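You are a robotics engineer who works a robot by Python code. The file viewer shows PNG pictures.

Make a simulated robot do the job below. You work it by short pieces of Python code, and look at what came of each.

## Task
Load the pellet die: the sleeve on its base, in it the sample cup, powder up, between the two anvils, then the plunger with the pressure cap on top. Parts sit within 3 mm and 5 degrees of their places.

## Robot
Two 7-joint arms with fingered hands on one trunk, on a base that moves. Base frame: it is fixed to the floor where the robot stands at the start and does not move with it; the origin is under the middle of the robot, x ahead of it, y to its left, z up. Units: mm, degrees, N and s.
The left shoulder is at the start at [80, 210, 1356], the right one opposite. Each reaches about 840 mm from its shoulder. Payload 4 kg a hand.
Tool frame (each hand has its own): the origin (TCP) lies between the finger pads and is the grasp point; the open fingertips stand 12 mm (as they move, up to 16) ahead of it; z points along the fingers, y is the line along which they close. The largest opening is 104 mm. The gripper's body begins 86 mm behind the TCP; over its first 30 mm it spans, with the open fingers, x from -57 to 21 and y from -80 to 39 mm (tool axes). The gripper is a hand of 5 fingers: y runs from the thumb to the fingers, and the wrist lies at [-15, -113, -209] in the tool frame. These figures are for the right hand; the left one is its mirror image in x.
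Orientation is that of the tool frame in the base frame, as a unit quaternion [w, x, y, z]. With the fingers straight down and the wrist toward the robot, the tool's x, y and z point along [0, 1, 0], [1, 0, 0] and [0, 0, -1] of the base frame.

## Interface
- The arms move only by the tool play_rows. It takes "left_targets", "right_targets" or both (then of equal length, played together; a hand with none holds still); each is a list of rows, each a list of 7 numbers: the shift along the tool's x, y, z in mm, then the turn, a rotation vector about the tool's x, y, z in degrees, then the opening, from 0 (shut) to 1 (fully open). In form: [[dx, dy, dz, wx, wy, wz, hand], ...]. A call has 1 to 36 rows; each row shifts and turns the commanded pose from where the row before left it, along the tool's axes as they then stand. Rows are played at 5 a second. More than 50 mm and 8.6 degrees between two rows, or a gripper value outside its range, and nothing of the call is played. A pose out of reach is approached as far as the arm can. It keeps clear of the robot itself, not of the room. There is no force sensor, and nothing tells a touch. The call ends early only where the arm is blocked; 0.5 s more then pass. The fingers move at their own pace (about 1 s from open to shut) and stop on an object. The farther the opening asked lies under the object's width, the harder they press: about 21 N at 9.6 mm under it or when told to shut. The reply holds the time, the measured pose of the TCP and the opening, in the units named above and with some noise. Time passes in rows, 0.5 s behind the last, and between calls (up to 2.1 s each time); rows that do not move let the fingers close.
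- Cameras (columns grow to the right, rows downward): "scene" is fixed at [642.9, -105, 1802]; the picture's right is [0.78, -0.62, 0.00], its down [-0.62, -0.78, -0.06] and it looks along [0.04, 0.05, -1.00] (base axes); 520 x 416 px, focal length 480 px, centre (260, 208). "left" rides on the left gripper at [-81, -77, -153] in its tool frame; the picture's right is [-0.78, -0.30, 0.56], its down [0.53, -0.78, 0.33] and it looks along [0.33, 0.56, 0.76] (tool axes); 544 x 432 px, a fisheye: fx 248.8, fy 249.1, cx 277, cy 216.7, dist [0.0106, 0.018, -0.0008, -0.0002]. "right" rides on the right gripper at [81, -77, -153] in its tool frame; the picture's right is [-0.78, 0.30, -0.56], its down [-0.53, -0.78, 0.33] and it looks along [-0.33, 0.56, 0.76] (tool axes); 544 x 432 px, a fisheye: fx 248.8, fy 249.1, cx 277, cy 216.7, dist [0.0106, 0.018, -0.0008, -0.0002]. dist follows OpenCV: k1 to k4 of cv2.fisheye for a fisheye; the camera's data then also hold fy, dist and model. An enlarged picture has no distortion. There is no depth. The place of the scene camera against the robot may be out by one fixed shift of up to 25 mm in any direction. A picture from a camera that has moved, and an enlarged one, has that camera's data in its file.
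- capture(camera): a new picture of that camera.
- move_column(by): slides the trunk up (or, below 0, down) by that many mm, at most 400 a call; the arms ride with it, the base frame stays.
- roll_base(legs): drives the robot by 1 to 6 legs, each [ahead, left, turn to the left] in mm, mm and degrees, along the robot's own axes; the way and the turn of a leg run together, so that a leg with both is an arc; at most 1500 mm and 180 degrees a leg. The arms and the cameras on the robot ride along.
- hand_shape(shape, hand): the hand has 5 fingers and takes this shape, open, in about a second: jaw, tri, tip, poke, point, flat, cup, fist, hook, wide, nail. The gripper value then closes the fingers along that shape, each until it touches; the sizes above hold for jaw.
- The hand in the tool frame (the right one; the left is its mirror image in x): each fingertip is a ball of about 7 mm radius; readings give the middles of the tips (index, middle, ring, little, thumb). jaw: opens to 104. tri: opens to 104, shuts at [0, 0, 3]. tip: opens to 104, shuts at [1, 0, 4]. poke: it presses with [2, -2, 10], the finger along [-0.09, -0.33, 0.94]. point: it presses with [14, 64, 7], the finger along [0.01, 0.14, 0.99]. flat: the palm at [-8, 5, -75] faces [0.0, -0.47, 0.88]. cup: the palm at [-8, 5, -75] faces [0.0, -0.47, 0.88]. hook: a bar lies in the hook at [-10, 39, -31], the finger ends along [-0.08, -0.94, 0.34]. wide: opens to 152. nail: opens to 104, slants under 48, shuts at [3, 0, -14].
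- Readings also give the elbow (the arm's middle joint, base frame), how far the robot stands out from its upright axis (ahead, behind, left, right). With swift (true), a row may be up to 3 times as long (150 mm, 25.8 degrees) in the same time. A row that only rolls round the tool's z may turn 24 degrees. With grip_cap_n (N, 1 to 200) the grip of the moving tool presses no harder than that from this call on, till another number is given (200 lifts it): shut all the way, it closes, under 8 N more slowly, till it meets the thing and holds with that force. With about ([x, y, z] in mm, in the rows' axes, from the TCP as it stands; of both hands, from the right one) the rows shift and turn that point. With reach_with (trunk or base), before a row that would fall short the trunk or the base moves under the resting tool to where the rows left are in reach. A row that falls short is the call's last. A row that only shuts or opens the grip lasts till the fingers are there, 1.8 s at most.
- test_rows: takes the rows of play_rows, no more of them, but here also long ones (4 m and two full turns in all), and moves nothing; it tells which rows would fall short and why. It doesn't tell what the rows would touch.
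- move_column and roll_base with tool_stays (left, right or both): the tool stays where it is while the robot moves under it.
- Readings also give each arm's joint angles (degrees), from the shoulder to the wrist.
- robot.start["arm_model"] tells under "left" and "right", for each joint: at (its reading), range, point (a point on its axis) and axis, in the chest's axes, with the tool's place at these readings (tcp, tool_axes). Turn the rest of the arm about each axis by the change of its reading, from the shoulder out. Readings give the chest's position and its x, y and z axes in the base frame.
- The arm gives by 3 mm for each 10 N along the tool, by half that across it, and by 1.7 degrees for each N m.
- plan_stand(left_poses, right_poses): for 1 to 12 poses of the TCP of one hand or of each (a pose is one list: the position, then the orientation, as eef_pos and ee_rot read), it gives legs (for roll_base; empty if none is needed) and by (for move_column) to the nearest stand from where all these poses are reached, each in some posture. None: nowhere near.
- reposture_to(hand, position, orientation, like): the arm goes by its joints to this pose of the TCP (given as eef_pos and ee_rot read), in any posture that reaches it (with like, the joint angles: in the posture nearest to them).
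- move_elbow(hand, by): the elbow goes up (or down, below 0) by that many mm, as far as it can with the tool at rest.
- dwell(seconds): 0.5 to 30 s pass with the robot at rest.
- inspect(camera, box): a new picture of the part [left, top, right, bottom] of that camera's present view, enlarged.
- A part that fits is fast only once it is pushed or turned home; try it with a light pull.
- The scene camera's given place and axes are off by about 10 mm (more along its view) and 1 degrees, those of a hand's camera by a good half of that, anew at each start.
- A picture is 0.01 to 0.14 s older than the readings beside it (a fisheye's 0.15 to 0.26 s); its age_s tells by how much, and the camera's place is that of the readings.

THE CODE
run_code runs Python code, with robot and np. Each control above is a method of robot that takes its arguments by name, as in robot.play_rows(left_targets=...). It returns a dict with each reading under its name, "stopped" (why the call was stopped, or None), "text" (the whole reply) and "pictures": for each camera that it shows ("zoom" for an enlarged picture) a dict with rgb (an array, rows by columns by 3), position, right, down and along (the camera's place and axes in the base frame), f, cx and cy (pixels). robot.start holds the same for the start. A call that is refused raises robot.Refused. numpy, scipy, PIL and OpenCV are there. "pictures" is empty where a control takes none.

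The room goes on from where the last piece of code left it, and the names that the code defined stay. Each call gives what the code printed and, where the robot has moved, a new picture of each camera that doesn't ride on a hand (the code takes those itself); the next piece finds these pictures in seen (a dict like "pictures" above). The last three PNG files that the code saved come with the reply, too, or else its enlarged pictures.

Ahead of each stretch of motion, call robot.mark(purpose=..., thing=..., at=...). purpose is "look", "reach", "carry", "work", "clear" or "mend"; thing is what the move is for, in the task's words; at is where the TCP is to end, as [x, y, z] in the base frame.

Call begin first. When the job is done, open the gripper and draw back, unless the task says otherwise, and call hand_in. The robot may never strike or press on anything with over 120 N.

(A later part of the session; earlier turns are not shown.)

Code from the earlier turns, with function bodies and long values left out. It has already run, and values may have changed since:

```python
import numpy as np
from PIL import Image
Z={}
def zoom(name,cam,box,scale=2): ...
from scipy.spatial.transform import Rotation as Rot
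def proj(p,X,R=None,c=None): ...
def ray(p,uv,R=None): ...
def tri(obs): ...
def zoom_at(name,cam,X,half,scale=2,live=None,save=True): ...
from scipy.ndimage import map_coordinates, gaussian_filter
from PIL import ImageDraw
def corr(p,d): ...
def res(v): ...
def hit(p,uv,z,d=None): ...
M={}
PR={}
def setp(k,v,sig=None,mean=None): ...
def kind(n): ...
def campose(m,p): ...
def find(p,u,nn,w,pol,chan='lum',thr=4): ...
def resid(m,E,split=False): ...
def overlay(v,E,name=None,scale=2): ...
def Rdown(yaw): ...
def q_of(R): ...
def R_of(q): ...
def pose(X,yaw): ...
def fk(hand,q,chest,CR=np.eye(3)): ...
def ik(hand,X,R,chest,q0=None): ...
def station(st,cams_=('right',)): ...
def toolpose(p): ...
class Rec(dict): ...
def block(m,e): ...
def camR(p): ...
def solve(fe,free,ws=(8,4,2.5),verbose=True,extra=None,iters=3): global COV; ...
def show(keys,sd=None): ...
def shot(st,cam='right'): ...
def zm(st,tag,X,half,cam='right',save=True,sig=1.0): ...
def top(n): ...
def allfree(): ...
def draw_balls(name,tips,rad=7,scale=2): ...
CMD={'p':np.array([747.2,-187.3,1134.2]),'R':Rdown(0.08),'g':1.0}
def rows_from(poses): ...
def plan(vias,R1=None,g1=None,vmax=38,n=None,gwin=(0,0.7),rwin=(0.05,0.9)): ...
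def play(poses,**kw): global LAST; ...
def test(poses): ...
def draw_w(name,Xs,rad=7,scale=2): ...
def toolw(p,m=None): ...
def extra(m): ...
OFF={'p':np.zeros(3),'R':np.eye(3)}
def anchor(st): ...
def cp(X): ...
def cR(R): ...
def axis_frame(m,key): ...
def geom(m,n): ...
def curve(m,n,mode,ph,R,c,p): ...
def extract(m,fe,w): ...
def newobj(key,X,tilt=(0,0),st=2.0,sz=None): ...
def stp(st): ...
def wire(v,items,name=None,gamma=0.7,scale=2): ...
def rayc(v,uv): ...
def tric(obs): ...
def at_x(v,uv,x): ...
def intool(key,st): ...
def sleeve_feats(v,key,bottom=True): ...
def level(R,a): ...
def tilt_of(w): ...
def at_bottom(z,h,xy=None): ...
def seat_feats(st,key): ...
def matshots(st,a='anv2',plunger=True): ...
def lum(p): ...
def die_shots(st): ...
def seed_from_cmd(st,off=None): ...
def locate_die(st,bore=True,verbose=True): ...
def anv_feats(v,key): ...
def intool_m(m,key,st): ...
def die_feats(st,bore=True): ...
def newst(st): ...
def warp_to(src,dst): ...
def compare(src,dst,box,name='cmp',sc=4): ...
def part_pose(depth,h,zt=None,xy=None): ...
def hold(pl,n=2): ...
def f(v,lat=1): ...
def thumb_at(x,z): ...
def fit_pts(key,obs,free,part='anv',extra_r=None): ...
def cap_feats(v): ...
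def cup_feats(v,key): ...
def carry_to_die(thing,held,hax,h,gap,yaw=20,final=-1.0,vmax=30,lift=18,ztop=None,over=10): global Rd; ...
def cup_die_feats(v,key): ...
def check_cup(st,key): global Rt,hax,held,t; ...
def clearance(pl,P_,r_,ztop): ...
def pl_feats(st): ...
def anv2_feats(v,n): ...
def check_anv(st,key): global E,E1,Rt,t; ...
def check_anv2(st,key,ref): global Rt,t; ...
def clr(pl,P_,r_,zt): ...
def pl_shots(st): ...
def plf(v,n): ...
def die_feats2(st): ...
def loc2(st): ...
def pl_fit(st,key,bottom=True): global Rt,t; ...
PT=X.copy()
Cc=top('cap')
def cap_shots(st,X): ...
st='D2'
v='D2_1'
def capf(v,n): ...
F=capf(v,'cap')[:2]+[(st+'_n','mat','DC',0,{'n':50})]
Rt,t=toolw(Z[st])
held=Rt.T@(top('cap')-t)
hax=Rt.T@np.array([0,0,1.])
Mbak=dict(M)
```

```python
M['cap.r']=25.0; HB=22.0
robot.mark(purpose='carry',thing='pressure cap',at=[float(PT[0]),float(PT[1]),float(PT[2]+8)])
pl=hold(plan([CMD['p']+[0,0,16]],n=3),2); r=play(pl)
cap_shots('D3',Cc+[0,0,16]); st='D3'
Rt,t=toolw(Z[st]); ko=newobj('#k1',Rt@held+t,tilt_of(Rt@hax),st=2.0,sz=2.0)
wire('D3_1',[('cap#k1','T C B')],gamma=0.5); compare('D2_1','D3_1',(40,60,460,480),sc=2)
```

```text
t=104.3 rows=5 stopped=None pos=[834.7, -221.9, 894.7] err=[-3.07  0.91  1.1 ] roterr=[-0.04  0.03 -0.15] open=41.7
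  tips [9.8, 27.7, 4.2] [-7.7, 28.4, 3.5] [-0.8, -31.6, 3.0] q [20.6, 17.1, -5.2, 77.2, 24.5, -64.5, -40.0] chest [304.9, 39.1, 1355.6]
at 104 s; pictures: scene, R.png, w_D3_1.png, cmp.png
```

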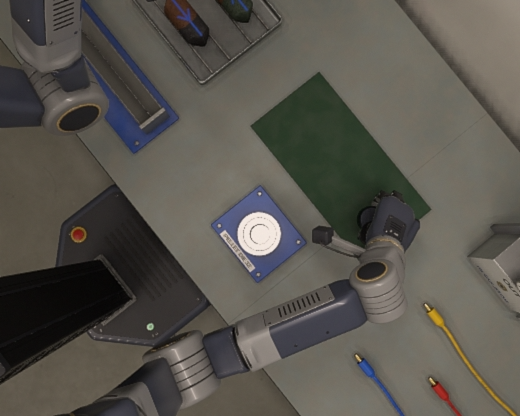

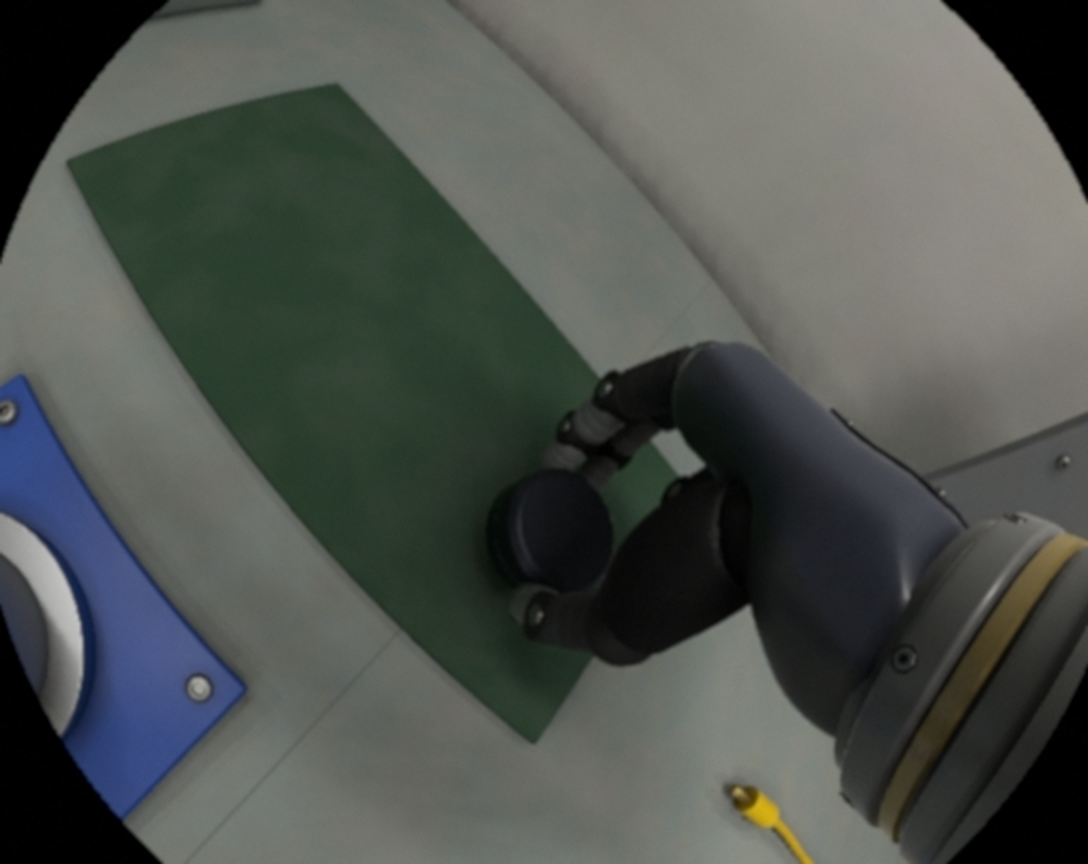

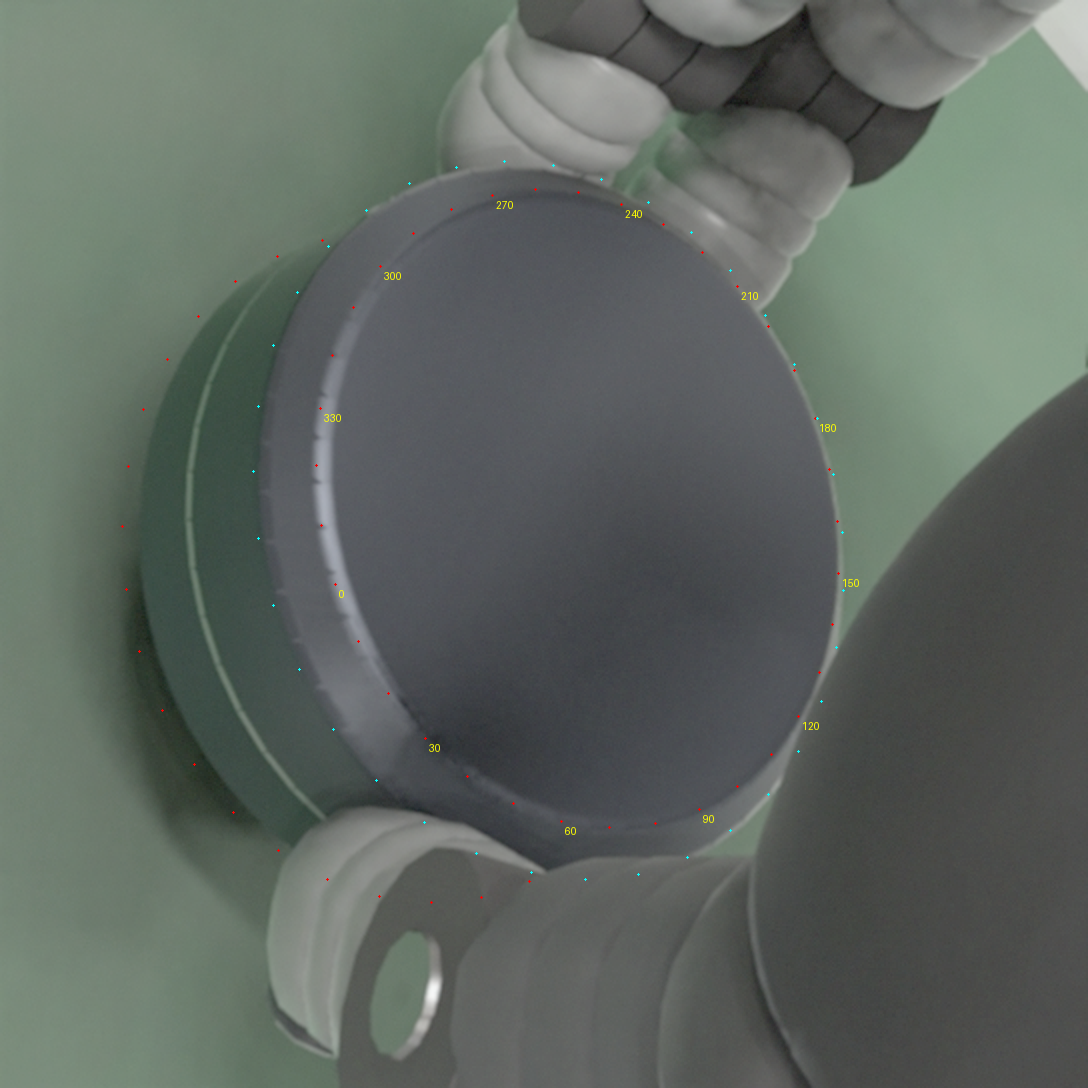

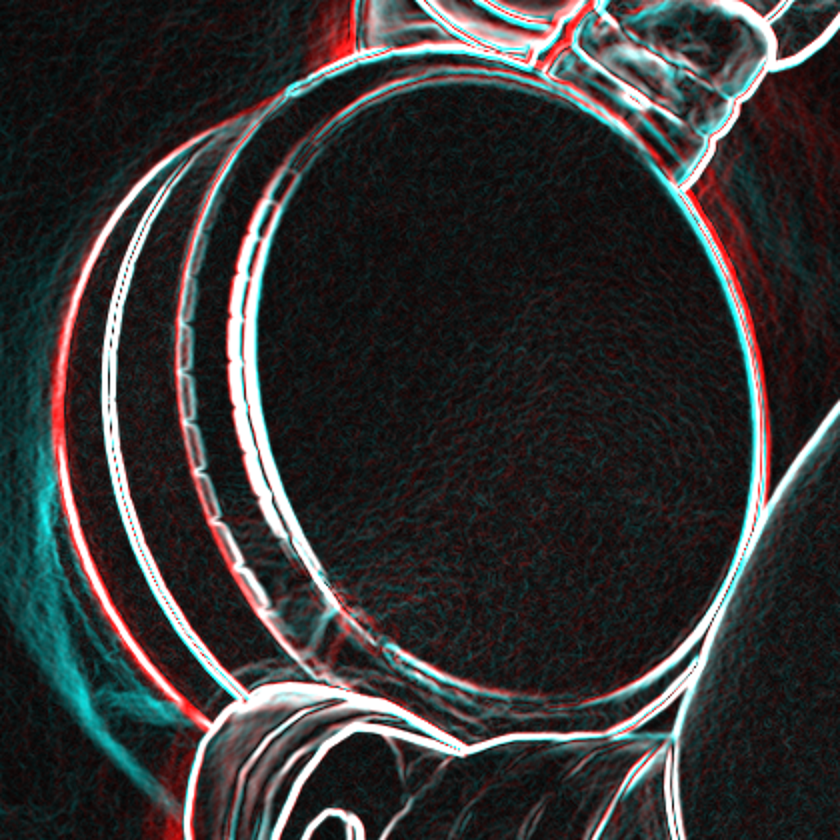

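```python
for k_,h_ in (('seama',12.3),('seamb',13.0),('capb',20.0)):
    M[k_+'.r']=25.0; M[k_+'.c']=0.0; setp(k_+'.h',h_,2.0)
def capf2(v,key,far=True):
    n='cap'+key
    F=[(v,n,'C',1,{'arc':[(-75,22)],'chan':'grn','thr':2,'step':3}),(v,'seama'+key,'B',1,{'arc':[(-62,22)],'step':3,'thr':1.5,'w':.6}),(v,'seamb'+key,'B',-1,{'arc':[(-62,22)],'step':3,'thr':1.5,'w':.6}),
       (v,'capb'+key,'B',1,{'arc':[(-72,18)],'step':3,'thr':1.0})]
    if far: F+=[(v,n,'H',-1,{'arc':[(125,208)],'thr':1,'step':3}),(v,n,'C',1,{'arc':[(250,278)],'step':2,'thr':1.5})]
    return F
Rt,t=toolw(Z['D2']); ko=newobj('#k0',top('cap'),(0,0),st=0.02,sz=5)
E,sd=solve(capf2('D2_1','#k0'),ko+['seama.h','seamb.h','capb.h'],ws=(5,3,2.5))
print(intool('#k0','D2'),axis_frame(M,'#k0')[0],[round(M[k_+'.h'],2) for k_ in('seama','seamb','capb')]); overlay('D2_1',E)
held,hax=intool('#k0','D2')
Rt,t=toolw(Z['D3']); ko=newobj('#k1',Rt@held+t,tilt_of(Rt@hax),st=2.0,sz=2.0)
E,sd=solve(capf2('D3_1','#k1'),ko,ws=(4,3,2.5)); a,b_=intool('#k1','D3'); print(a,np.degrees(b_[:2]),np.degrees(hax[:2]),sd)
```

```text
D2_1:cap#k0:C n=32 0.09/0.42 | D2_1:seama#k0:B n=28 -0.07/0.18 | D2_1:seamb#k0:B n=27 0.09/0.33 | D2_1:capb#k0:B n=30 0.08/0.34 | D2_1:cap#k0:H n=21 0.04/0.23 | D2_1:cap#k0:C n=10 -1.16/0.96 | 
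(array([-0.45, -0.98, -6.4 ]), array([-0.,  0., -1.])) [ 835.42 -222.12  884.26] [np.float64(12.0), np.float64(12.96), np.float64(20.02)]
D3_1:cap#k1:C n=32 -0.21/0.22 | D3_1:seama#k1:B n=28 0.08/0.25 | D3_1:seamb#k1:B n=27 0.20/0.23 | D3_1:capb#k1:B n=18 -0.10/0.18 | D3_1:cap#k1:H n=23 0.03/0.41 | D3_1:cap#k1:C n=9 -1.18/0.99 | 
[-0.55 -1.09 -6.3 ] [-0.65  0.65] [-0.18  0.07] {'#k1.x': np.float64(0.16911266083770043), '#k1.y': np.float64(0.062212273166248805), '#k1.z': np.float64(0.27972089750006807), '#k1.tx': np.float64(0.20139055153699928), '#k1.ty': np.float64(0.25686461248205766)}
at 104 s; pictures: ov_D2_1.png
```

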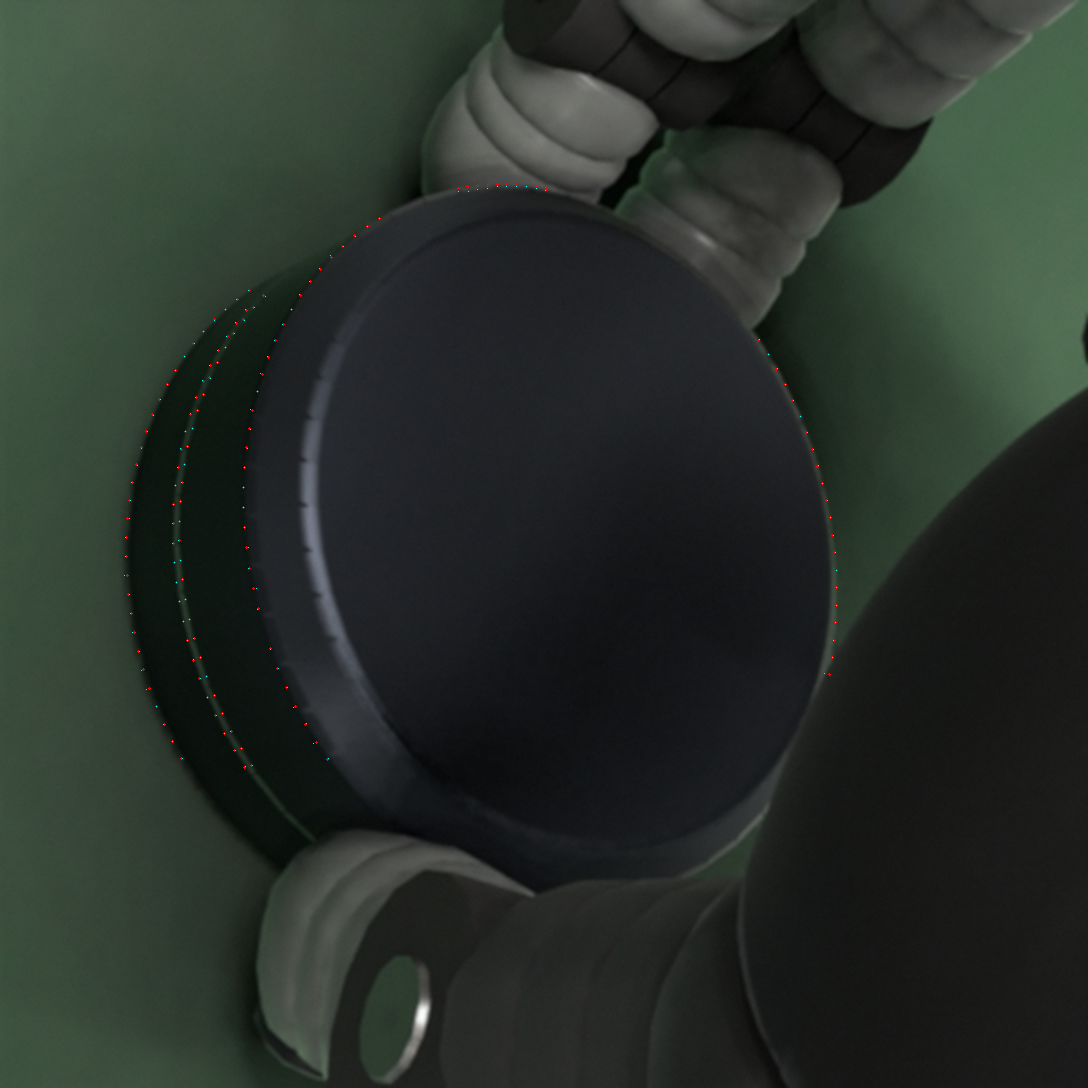

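```python
from scipy.ndimage import map_coordinates as mc
import matplotlib
```

```text
Traceback (most recent call last):
  File "code113", line 2, in <module>
    import matplotlib
ModuleNotFoundError: No module named 'matplotlib'
at 104 s; pictures: none, as the robot has not moved
```

```python
from scipy.ndimage import map_coordinates as mc
Rt,t=toolw(Z['D1']); ko=newobj('#k9',top('cap'),(0,0),st=0.02,sz=5)
E,sd=solve(capf2('D1_1','#k9')+[('D1_1','cap#k9','C',1,{'arc':[(22,110)],'chan':'grn','thr':2,'step':3})],ko,ws=(5,3,2.5)); print(intool('#k9','D1'),axis_frame(M,'#k9')[0])
def unroll(v,n,mode,a0_,a1_,w=12,sc=10):
    p=Z[v]; R_,c=campose(M,p); x,y,*_=geom(M,n); a0=np.arctan2(c[1]-y,c[0]-x)
    A=np.linspace(a0_,a1_,1080); u,nn=curve(M,n,mode,a0+np.radians(A),R_,c,p); s=np.linspace(-w,w,2*w*sc+1)
    P_=u[None]+s[:,None,None]*nn[None]
    im=np.dstack([mc(gaussian_filter(p['rgb'][...,k].astype(float),0.4),[P_[...,1]-.5,P_[...,0]-.5],order=3) for k in range(3)])
    im=gaussian_filter(im,(0,2,0)); im=np.clip(255*(np.clip(im,0,255)/110)**0.6,0,255).astype(np.uint8); im[w*sc,::6]=(255,0,0)
    I=Image.fromarray(im); d=ImageDraw.Draw(I)
    for a in range(int(a0_),int(a1_),30): d.text(((a-a0_)/(a1_-a0_)*1080,2),str(a),fill=(255,255,0))
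    return np.array(I)
Image.fromarray(np.vstack([unroll('D1_1','cap#k9','C',-120,240),unroll('D1_1','capb#k9','B',-120,120),unroll('D3_1','capb#k1','B',-120,120)])).save('un.png')
```

```text
D1_1:cap#k9:C n=32 -0.04/0.29 | D1_1:seama#k9:B n=28 -0.02/0.37 | D1_1:seamb#k9:B n=26 0.16/0.13 | D1_1:capb#k9:B n=29 0.16/0.45 | D1_1:cap#k9:H n=28 0.23/0.28 | D1_1:cap#k9:C n=29 -0.47/0.78 | 
(array([ 0.63,  1.63, -6.14]), array([-0.,  0., -1.])) [ 835.81 -222.13  883.76]
at 104 s; pictures: un.png
```

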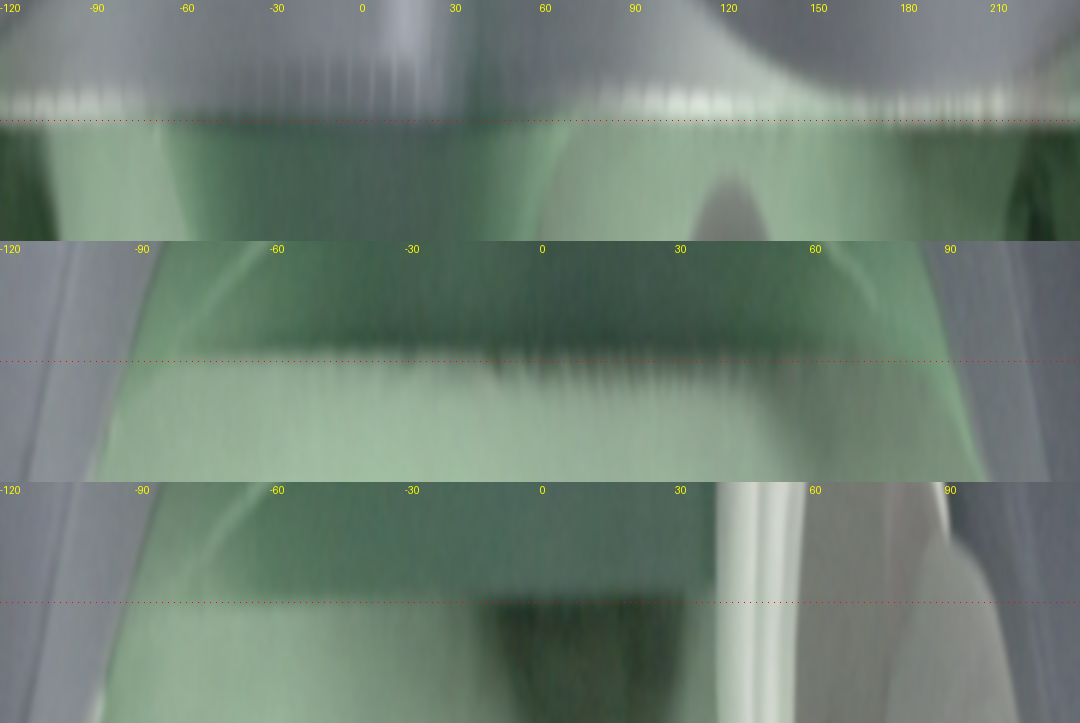

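```python
held=np.array([-0.75,-0.88,-5.9]); hax=np.array([np.radians(-0.4),np.radians(0.35),-1.]); hax/=np.linalg.norm(hax); HB=22.2
OFF['p']=np.array([-2.1,1.3,1.3]); OFF['R']=Rot.from_rotvec(np.radians([-0.3,0.1,-0.3])).as_matrix()
Rd=level(Rdown(20),hax); gap=3.0; b=top('bore@die'); PT=np.array([657.1,-115.2,983.4])
tgt=np.array([PT[0],PT[1],PT[2]+gap+HB])-Rd@held
s0=CMD['p'].copy(); e0=cp(tgt); d=e0-s0
pl=plan([s0+[0,0,14],s0+d*[.12,.12,0]+[0,0,62],s0+d*[.5,.5,0]+[0,0,d[2]+11],s0+d*[.9,.9,0]+[0,0,d[2]+11],e0+[0,0,4.5]],cR(Rd),vmax=31,rwin=(0.2,0.85))
pl+=[(e0+[0,0,1.5],pl[-1][1],pl[-1][2]),(e0,pl[-1][1],pl[-1][2])]
pl=hold(pl,3)
print(np.array([p_[0] for p_ in pl]).round(0).tolist())
print([round(float(np.hypot(max(0,np.hypot(*(p_[0][:2]+OFF['p'][:2]-b[:2]))-56),max(0,p_[0][2]+1.3-16.3-PT[2]))),0) for p_ in pl])
txt=robot.test_rows(right_targets=rows_from(pl))['text']; print(txt[:60])
def die_shots3(st):
    p=shot(st); Image.fromarray(p['rgb']).resize((1088,864),Image.LANCZOS).save('R.png')
    zm(st,'1',top('bore@die')+[0,0,10],38,sig=1.5,save=False); zm(st,'2',top('disc')+[0,0,14],44,sig=1.3,save=False); zm(st,'m',[830,0,861],(70,70),save=False)
    zm(st,'t',CMD['p']+OFF['p']+[0,0,-8],50,sig=1.3,save=False)
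if txt.startswith('every row is in reach'):
    robot.mark(purpose='carry',thing='pressure cap',at=[float(tgt[0]),float(tgt[1]),float(tgt[2]-gap-8)])
    r=play(pl)
    die_shots3('D4'); E1=loc2('D4')
    Rt,t=toolw(Z['D4']); ko=newobj('#k2',Rt@held+t,tilt_of(Rt@hax),st=2.0,sz=1.0)
    wire('D4_t',[('cap#k2','C T'),('capb#k2','B'),('plunger#p5','S- S+')],gamma=0.6); overlay('D4_1',E1)
```

```text
[[838.0, -223.0, 898.0], [838.0, -223.0, 909.0], [834.0, -221.0, 925.0], [824.0, -215.0, 944.0], [811.0, -206.0, 964.0], [794.0, -196.0, 984.0], [775.0, -185.0, 1002.0], [751.0, -171.0, 1012.0], [727.0, -156.0, 1012.0], [705.0, -143.0, 1012.0], [687.0, -132.0, 1012.0], [672.0, -123.0, 1011.0], [663.0, -117.0, 1007.0], [660.0, -116.0, 1006.0], [660.0, -116.0, 1003.0], [660.0, -116.0, 1001.0], [660.0, -116.0, 1001.0], [660.0, -116.0, 1001.0], [660.0, -116.0, 1001.0]]
[152.0, 152.0, 147.0, 136.0, 120.0, 101.0, 78.0, 53.0, 27.0, 14.0, 14.0, 13.0, 9.0, 8.0, 5.0, 3.0, 3.0, 3.0, 3.0]
every row is in reach
right fingertips at the last pose, as 
t=108.2 rows=19 stopped=None pos=[658.9, -114.1, 1002.0] err=[-0.92  1.42  0.6 ] roterr=[ 0.07 -0.07  0.07] open=41.3
  tips [9.8, 27.7, 4.2] [-9.4, 27.0, 2.9] [-0.8, -31.6, 3.0] q [16.3, -15.1, -14.3, 128.3, 10.6, -78.7, -22.5] chest [302.0, 40.3, 1357.6]
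D4_2:disc:T n=65 -0.05/0.28 | D4_m:mat:DC n=50 -0.02/0.07 | D4_2:sleeve@die:S- n=25 -0.08/0.07 | D4_2:sleeve@die:S+ n=25 -0.03/0.07 | D4_1:sleeve@die:T n=52 -0.20/0.20 | D4_2:sleeve@die:B n=34 0.07/0.09 | D4_1:bore@die:T n=57 0.34/0.31 | 
tool [ 657.78 -113.42 1002.63] offset [-2.04  2.1   1.23] rot [-0.04 -0.01 -0.35]
at 108 s; pictures: scene, R.png, w_D4_t.png, ov_D4_1.png
```

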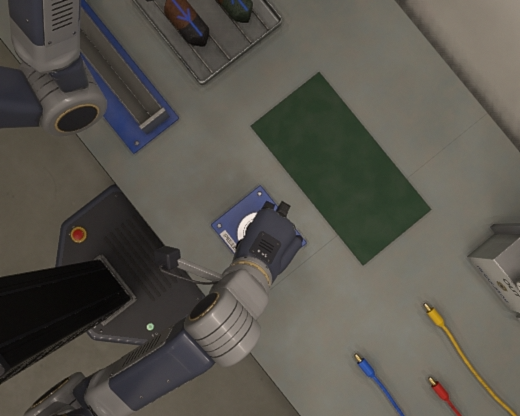

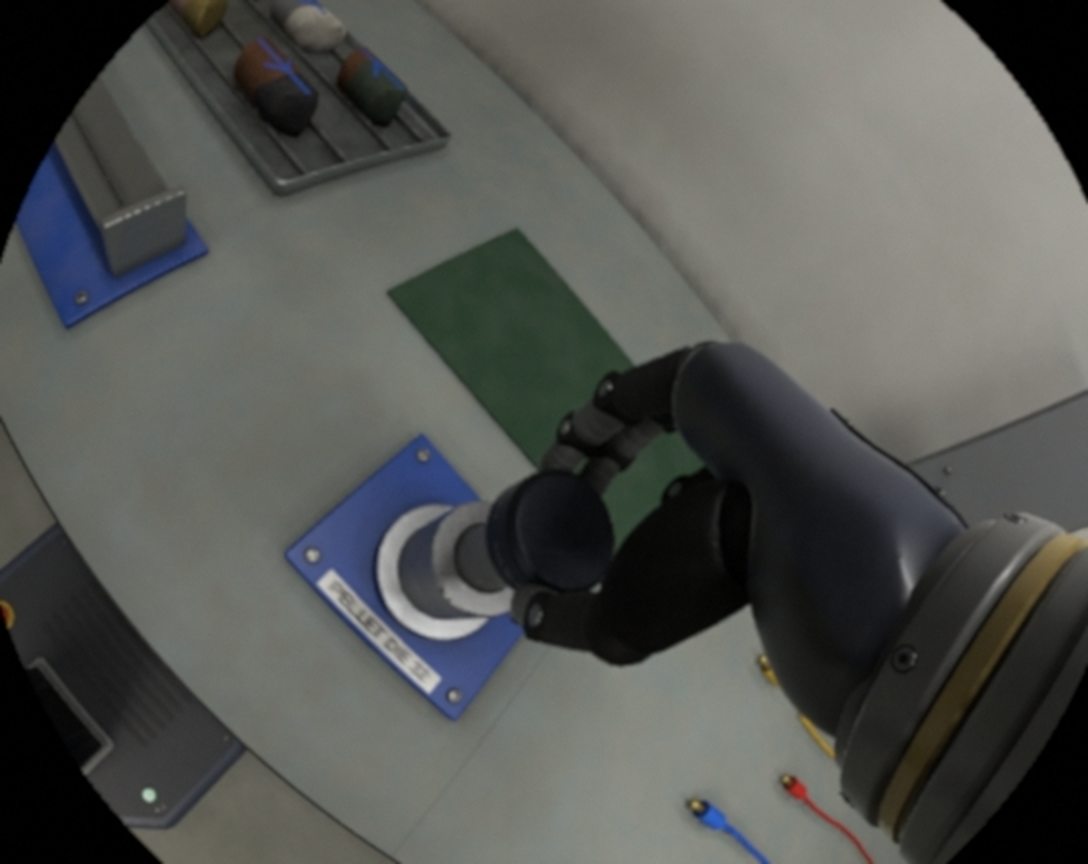

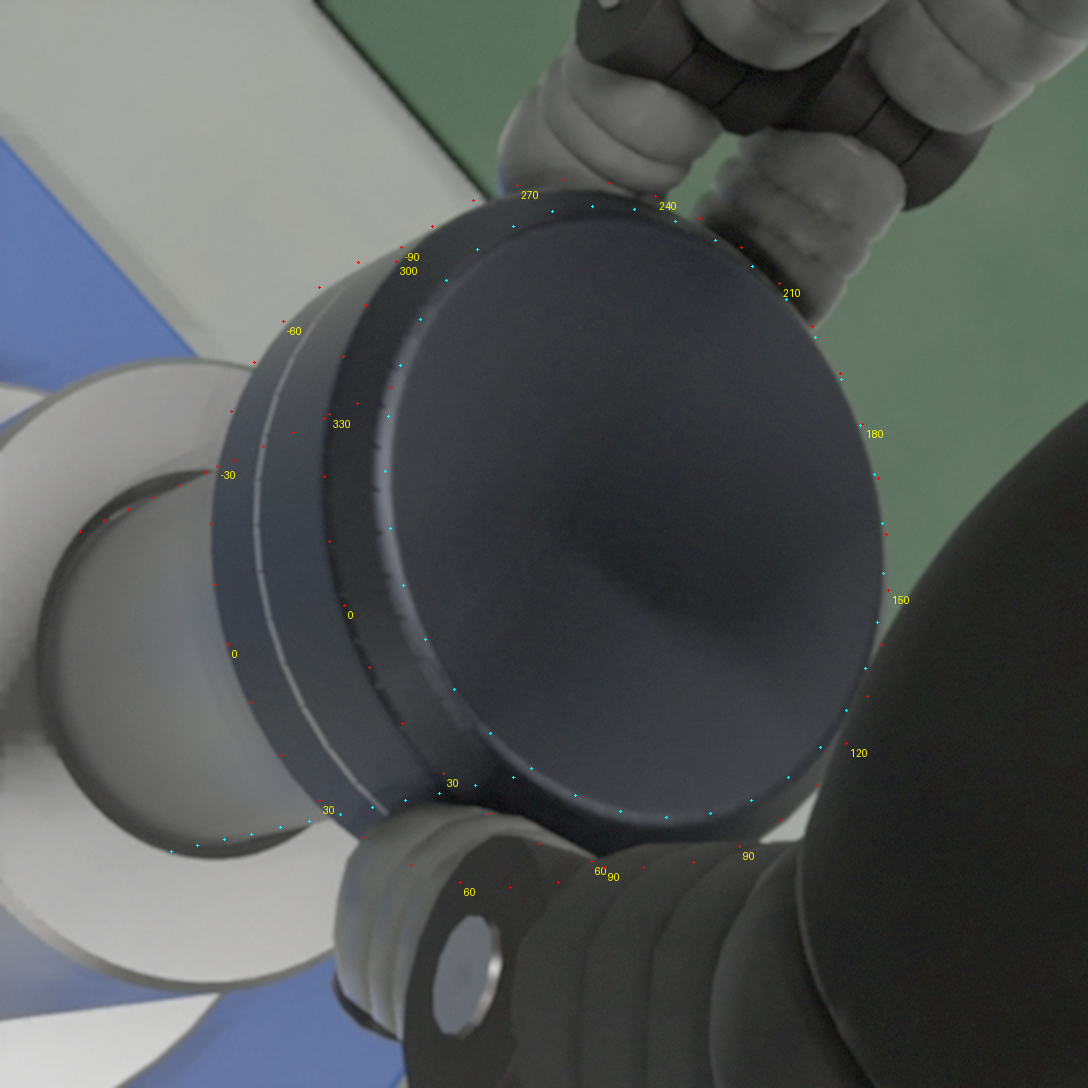

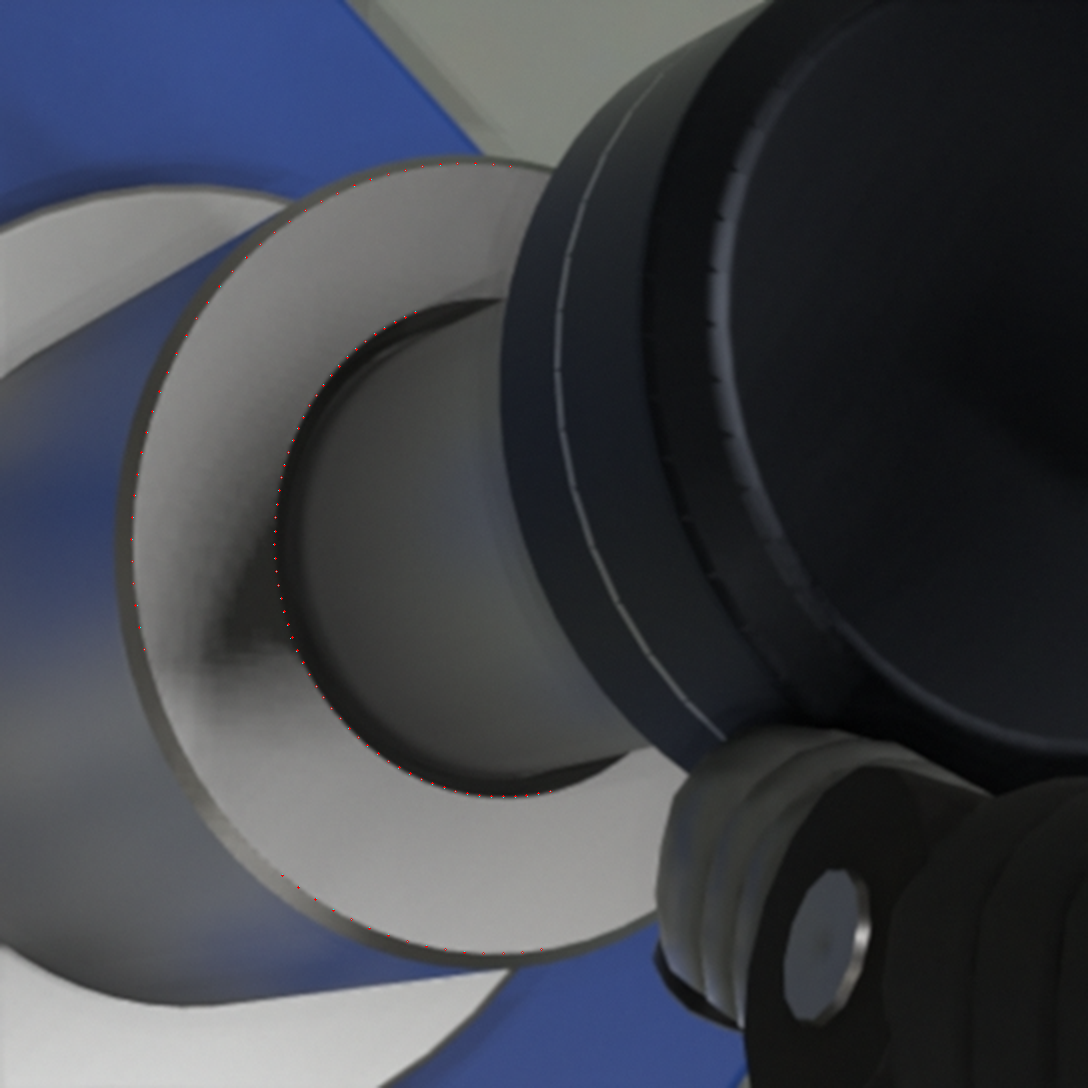

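```python
def capf3(v,key):
    n='cap'+key
    return [(v,n,'C',1,{'arc':[(-70,22)],'thr':1,'step':3}),(v,'seama'+key,'B',1,{'arc':[(-55,22)],'step':3,'thr':1.5,'w':.6}),(v,'seamb'+key,'B',-1,{'arc':[(-55,22)],'step':3,'thr':1.5,'w':.6}),
       (v,'capb'+key,'B',1,{'arc':[(-60,32)],'step':3,'thr':1.5}),(v,n,'H',1,{'arc':[(148,205),(95,104)],'thr':2,'step':3}),(v,n,'C',1,{'arc':[(250,290)],'step':3,'thr':1.5})]
def cap_fit(st,key):
    global Rt,t
    Rt,t=toolw(Z[st]); ko=newobj(key,Rt@held+t,tilt_of(Rt@hax),st=1.0,sz=0.5)
    E,sd=solve(capf3(st+'_t',key),ko,ws=(5,3,2.5)); a,b_=intool(key,st); print('in tool',a,np.degrees(b_[:2]),'was',held,np.degrees(hax[:2]))
    X,Q=axis_frame(M,key); print('cap top',X,'bottom-plunger top',X-Q[:,2]*HB-PT,'tilt',tilt_of(Q[:,2]),'| if unchanged',Rt@(held-hax*HB)+t-PT,tilt_of(Rt@hax))
    return E
E=cap_fit('D4','#k2'); overlay('D4_t',E); compare('D3_1','D4_t',(60,60,480,480),sc=2)
```

```text
D4_t:cap#k2:C n=30 -0.04/0.24 | D4_t:seama#k2:B n=26 0.12/0.34 | D4_t:seamb#k2:B n=26 0.38/0.34 | D4_t:capb#k2:B n=31 -0.51/0.59 | D4_t:cap#k2:H n=22 -0.36/0.16 | D4_t:cap#k2:C n=14 -0.49/0.56 | 
in tool [-1.07 -1.09 -4.97] [0.1 0.3] was [-0.75 -0.88 -5.9 ] [-0.4   0.35]
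cap top [ 657.06 -114.8  1007.59] bottom-plunger top [0.09 0.33 1.99] tilt [-0.2  -0.33] | if unchanged [0.09 0.87 2.92] [ 0.25 -0.11]
at 108 s; pictures: ov_D4_t.png, cmp.png
```

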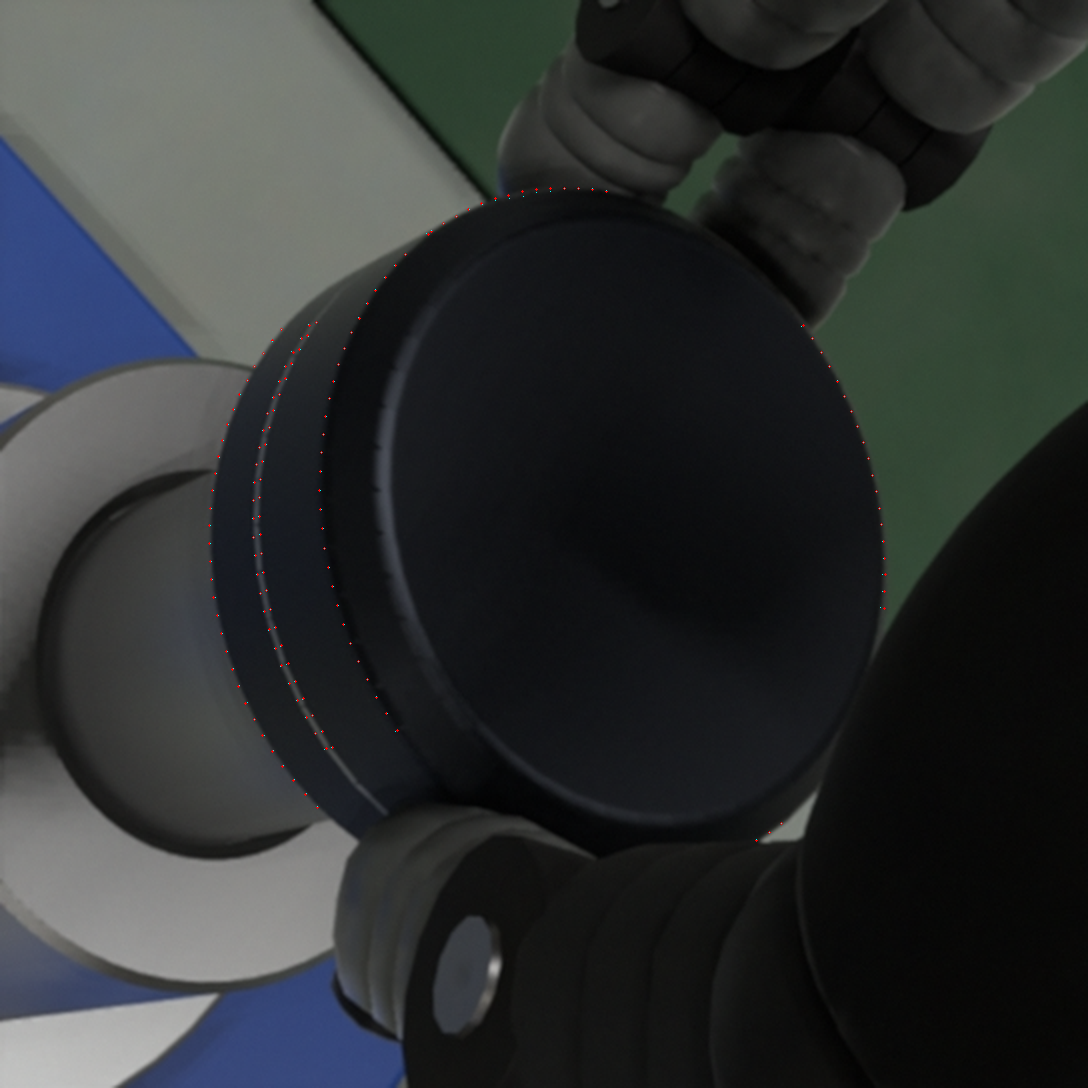

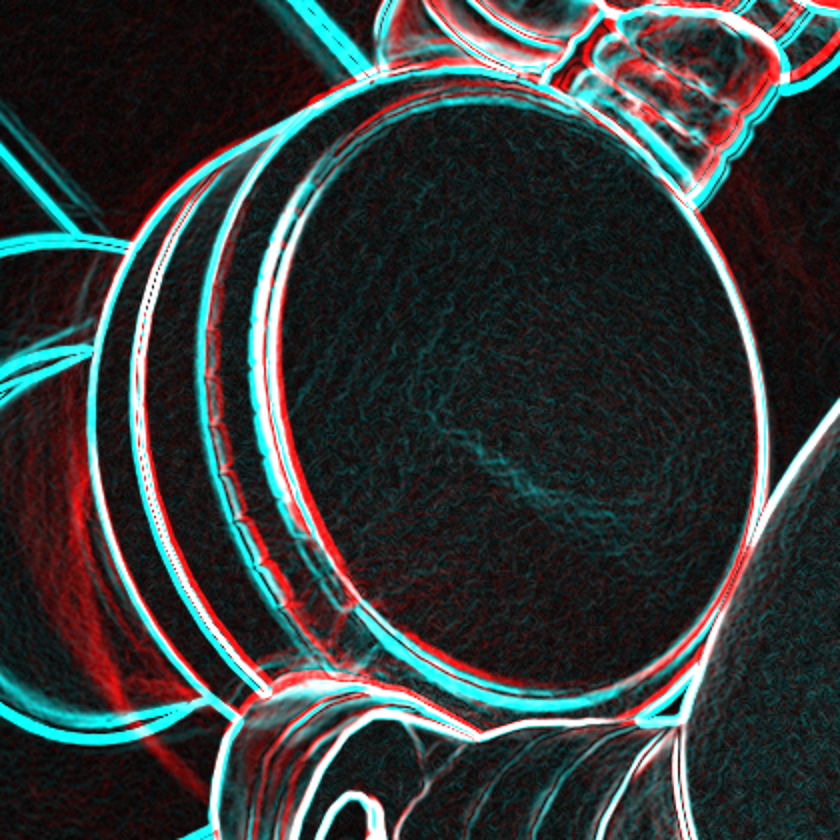

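```python
held,hax=intool('#k2','D4')
e=CMD['p']+np.array([-0.1,-0.45,-7.0])
pl=hold(plan([e],n=4),2); r=play(pl)
die_shots3('D5'); E1=loc2('D5'); E=cap_fit('D5','#k3'); overlay('D5_t',E); compare('D4_t','D5_t',(60,60,480,480),sc=2)
```

```text
t=109.5 rows=6 stopped=None pos=[658.9, -115.4, 994.9] err=[-0.82  0.57  0.5 ] roterr=[ 0.07 -0.07  0.07] open=40.6
  tips [9.8, 27.7, 4.2] [-9.4, 27.7, 4.4] [-1.1, -31.4, 2.7] q [16.4, -15.8, -13.9, 127.4, 11.0, -77.2, -23.3] chest [302.1, 40.4, 1357.6]
D5_2:disc:T n=64 -0.04/0.24 | D5_m:mat:DC n=50 -0.03/0.08 | D5_2:sleeve@die:S- n=25 -0.14/0.14 | D5_2:sleeve@die:S+ n=25 0.02/0.05 | D5_1:sleeve@die:T n=52 -0.30/0.29 | D5_2:sleeve@die:B n=34 0.11/0.09 | D5_1:bore@die:T n=57 0.27/0.30 | 
tool [ 658.04 -114.05  996.53] offset [-1.67  1.92  2.13] rot [-0.02 -0.09 -0.33]
D5_t:cap#k3:C n=30 -0.13/0.23 | D5_t:seama#k3:B n=26 0.18/0.37 | D5_t:seamb#k3:B n=26 0.41/0.35 | D5_t:capb#k3:B n=30 -0.39/0.44 | D5_t:cap#k3:H n=21 -0.22/0.19 | D5_t:cap#k3:C n=14 -0.31/0.45 | 
in tool [-1.71 -0.77 -4.48] [-0.23  0.1 ] was [-1.07 -1.09 -4.97] [0.1 0.3]
cap top [ 657.85 -115.92 1001.01] bottom-plunger top [ 0.94 -0.64 -4.59] tilt [ 0.21 -0.49] | if unchanged [ 0.38 -0.3  -4.11] [-0.17 -0.41]
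at 110 s; pictures: scene, R.png, ov_D5_t.png, cmp.png
```

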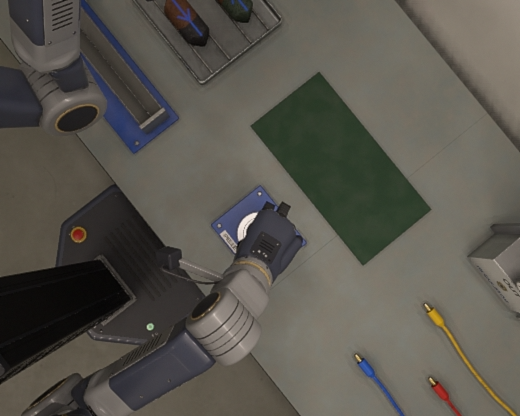

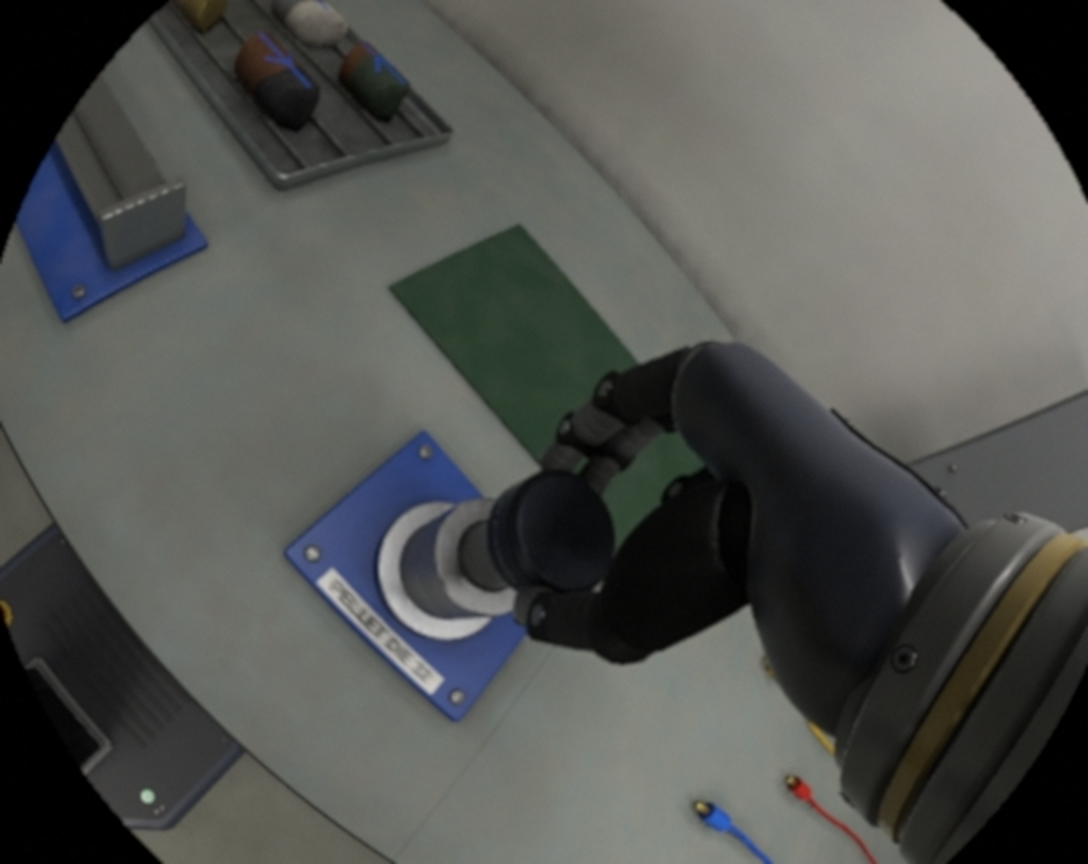

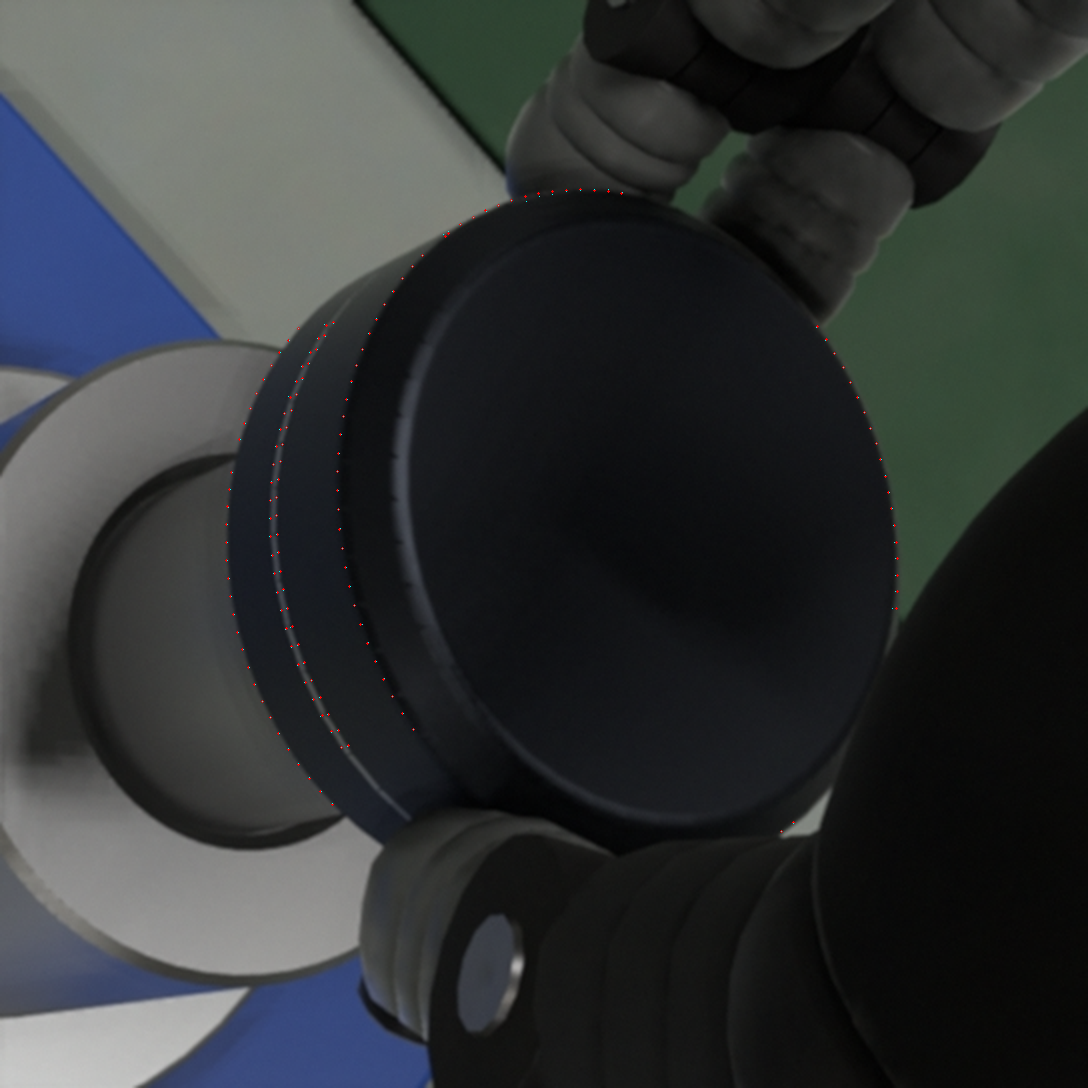

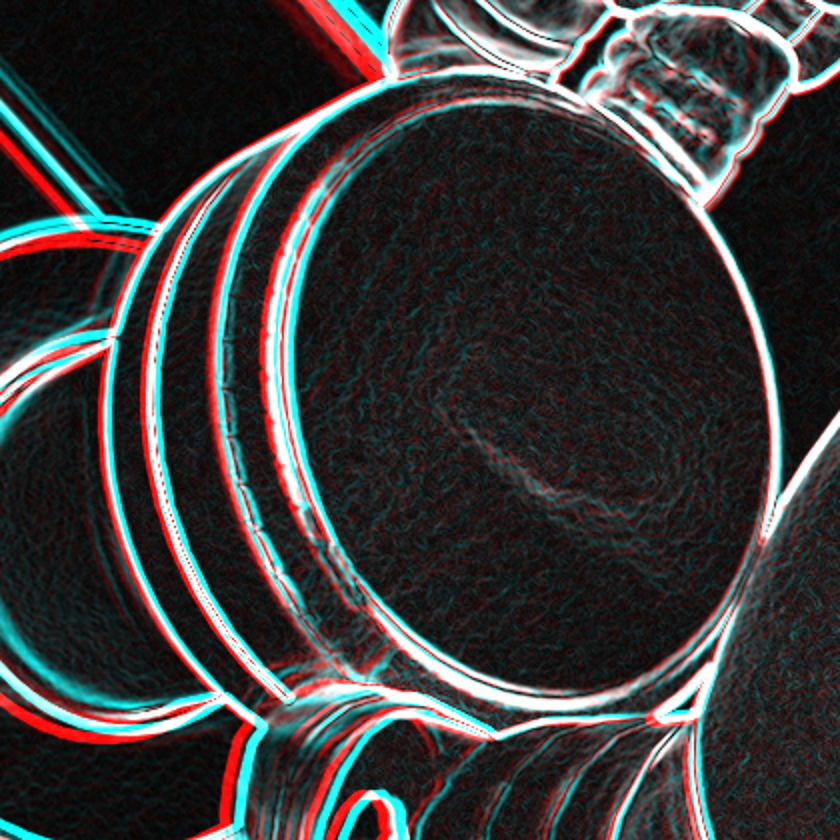

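```python
for st,key in (('D4','#k2'),('D5','#k3')):
    Rt,t=toolw(Z[st]); ko=newobj(key,Rt@held+t,tilt_of(Rt@hax),st=3.0,sz=10)
    E,sd=solve(capf3(st+'_t',key),ko,ws=(5,3,2.5),verbose=False); a,b_=intool(key,st); X,Q=axis_frame(M,key)
    print(st,a,np.degrees(b_[:2]),'top',X,'bottom',X-Q[:,2]*HB-PT,tilt_of(Q[:,2]))
# plunger's visible sides
for st in ('C8','D4','D5'):
    key='#q'+st; ko=newobj(key,PT,(0,0),st=0.02,sz=0.02); v=st+'_1'
    E,sd=solve([(v,'plunger'+key,'S+',-1,{'span':(0.62,0.8),'thr':1}),(v,'plunger'+key,'S-',-1,{'span':(0.62,0.8),'thr':1})],ko,ws=(4,3)); print(st,axis_frame(M,key)[0]-PT)
zm('D5','3',PT+[0,0,-14],26)
compare('D4_t','D5_t',(90,150,300,450),sc=4)
```

```text
D4 [-1.2  -0.94 -4.61] [0.17 0.12] top [ 657.26 -114.87 1007.24] bottom [0.36 0.25 1.64] [-0.2  -0.53]
D5 [-1.77 -0.71 -4.32] [-0.23 -0.01] top [ 657.93 -115.96 1000.85] bottom [ 1.06 -0.66 -4.75] [ 0.25 -0.59]
C8_1:plunger#qC8:S+ n=25 0.12/0.42 | C8_1:plunger#qC8:S- n=23 -0.24/0.36 | 
C8 [-0.63  0.11  0.  ]
D4_1:plunger#qD4:S+ n=23 0.04/0.27 | D4_1:plunger#qD4:S- n=17 0.52/0.24 | 
D4 [-0.89  0.32  0.  ]
D5_1:plunger#qD5:S+ n=25 0.43/0.68 | D5_1:plunger#qD5:S- n=25 -0.32/0.46 | 
D5 [-0.2   0.03  0.  ]
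at 110 s; pictures: D5_3.png, cmp.png
```

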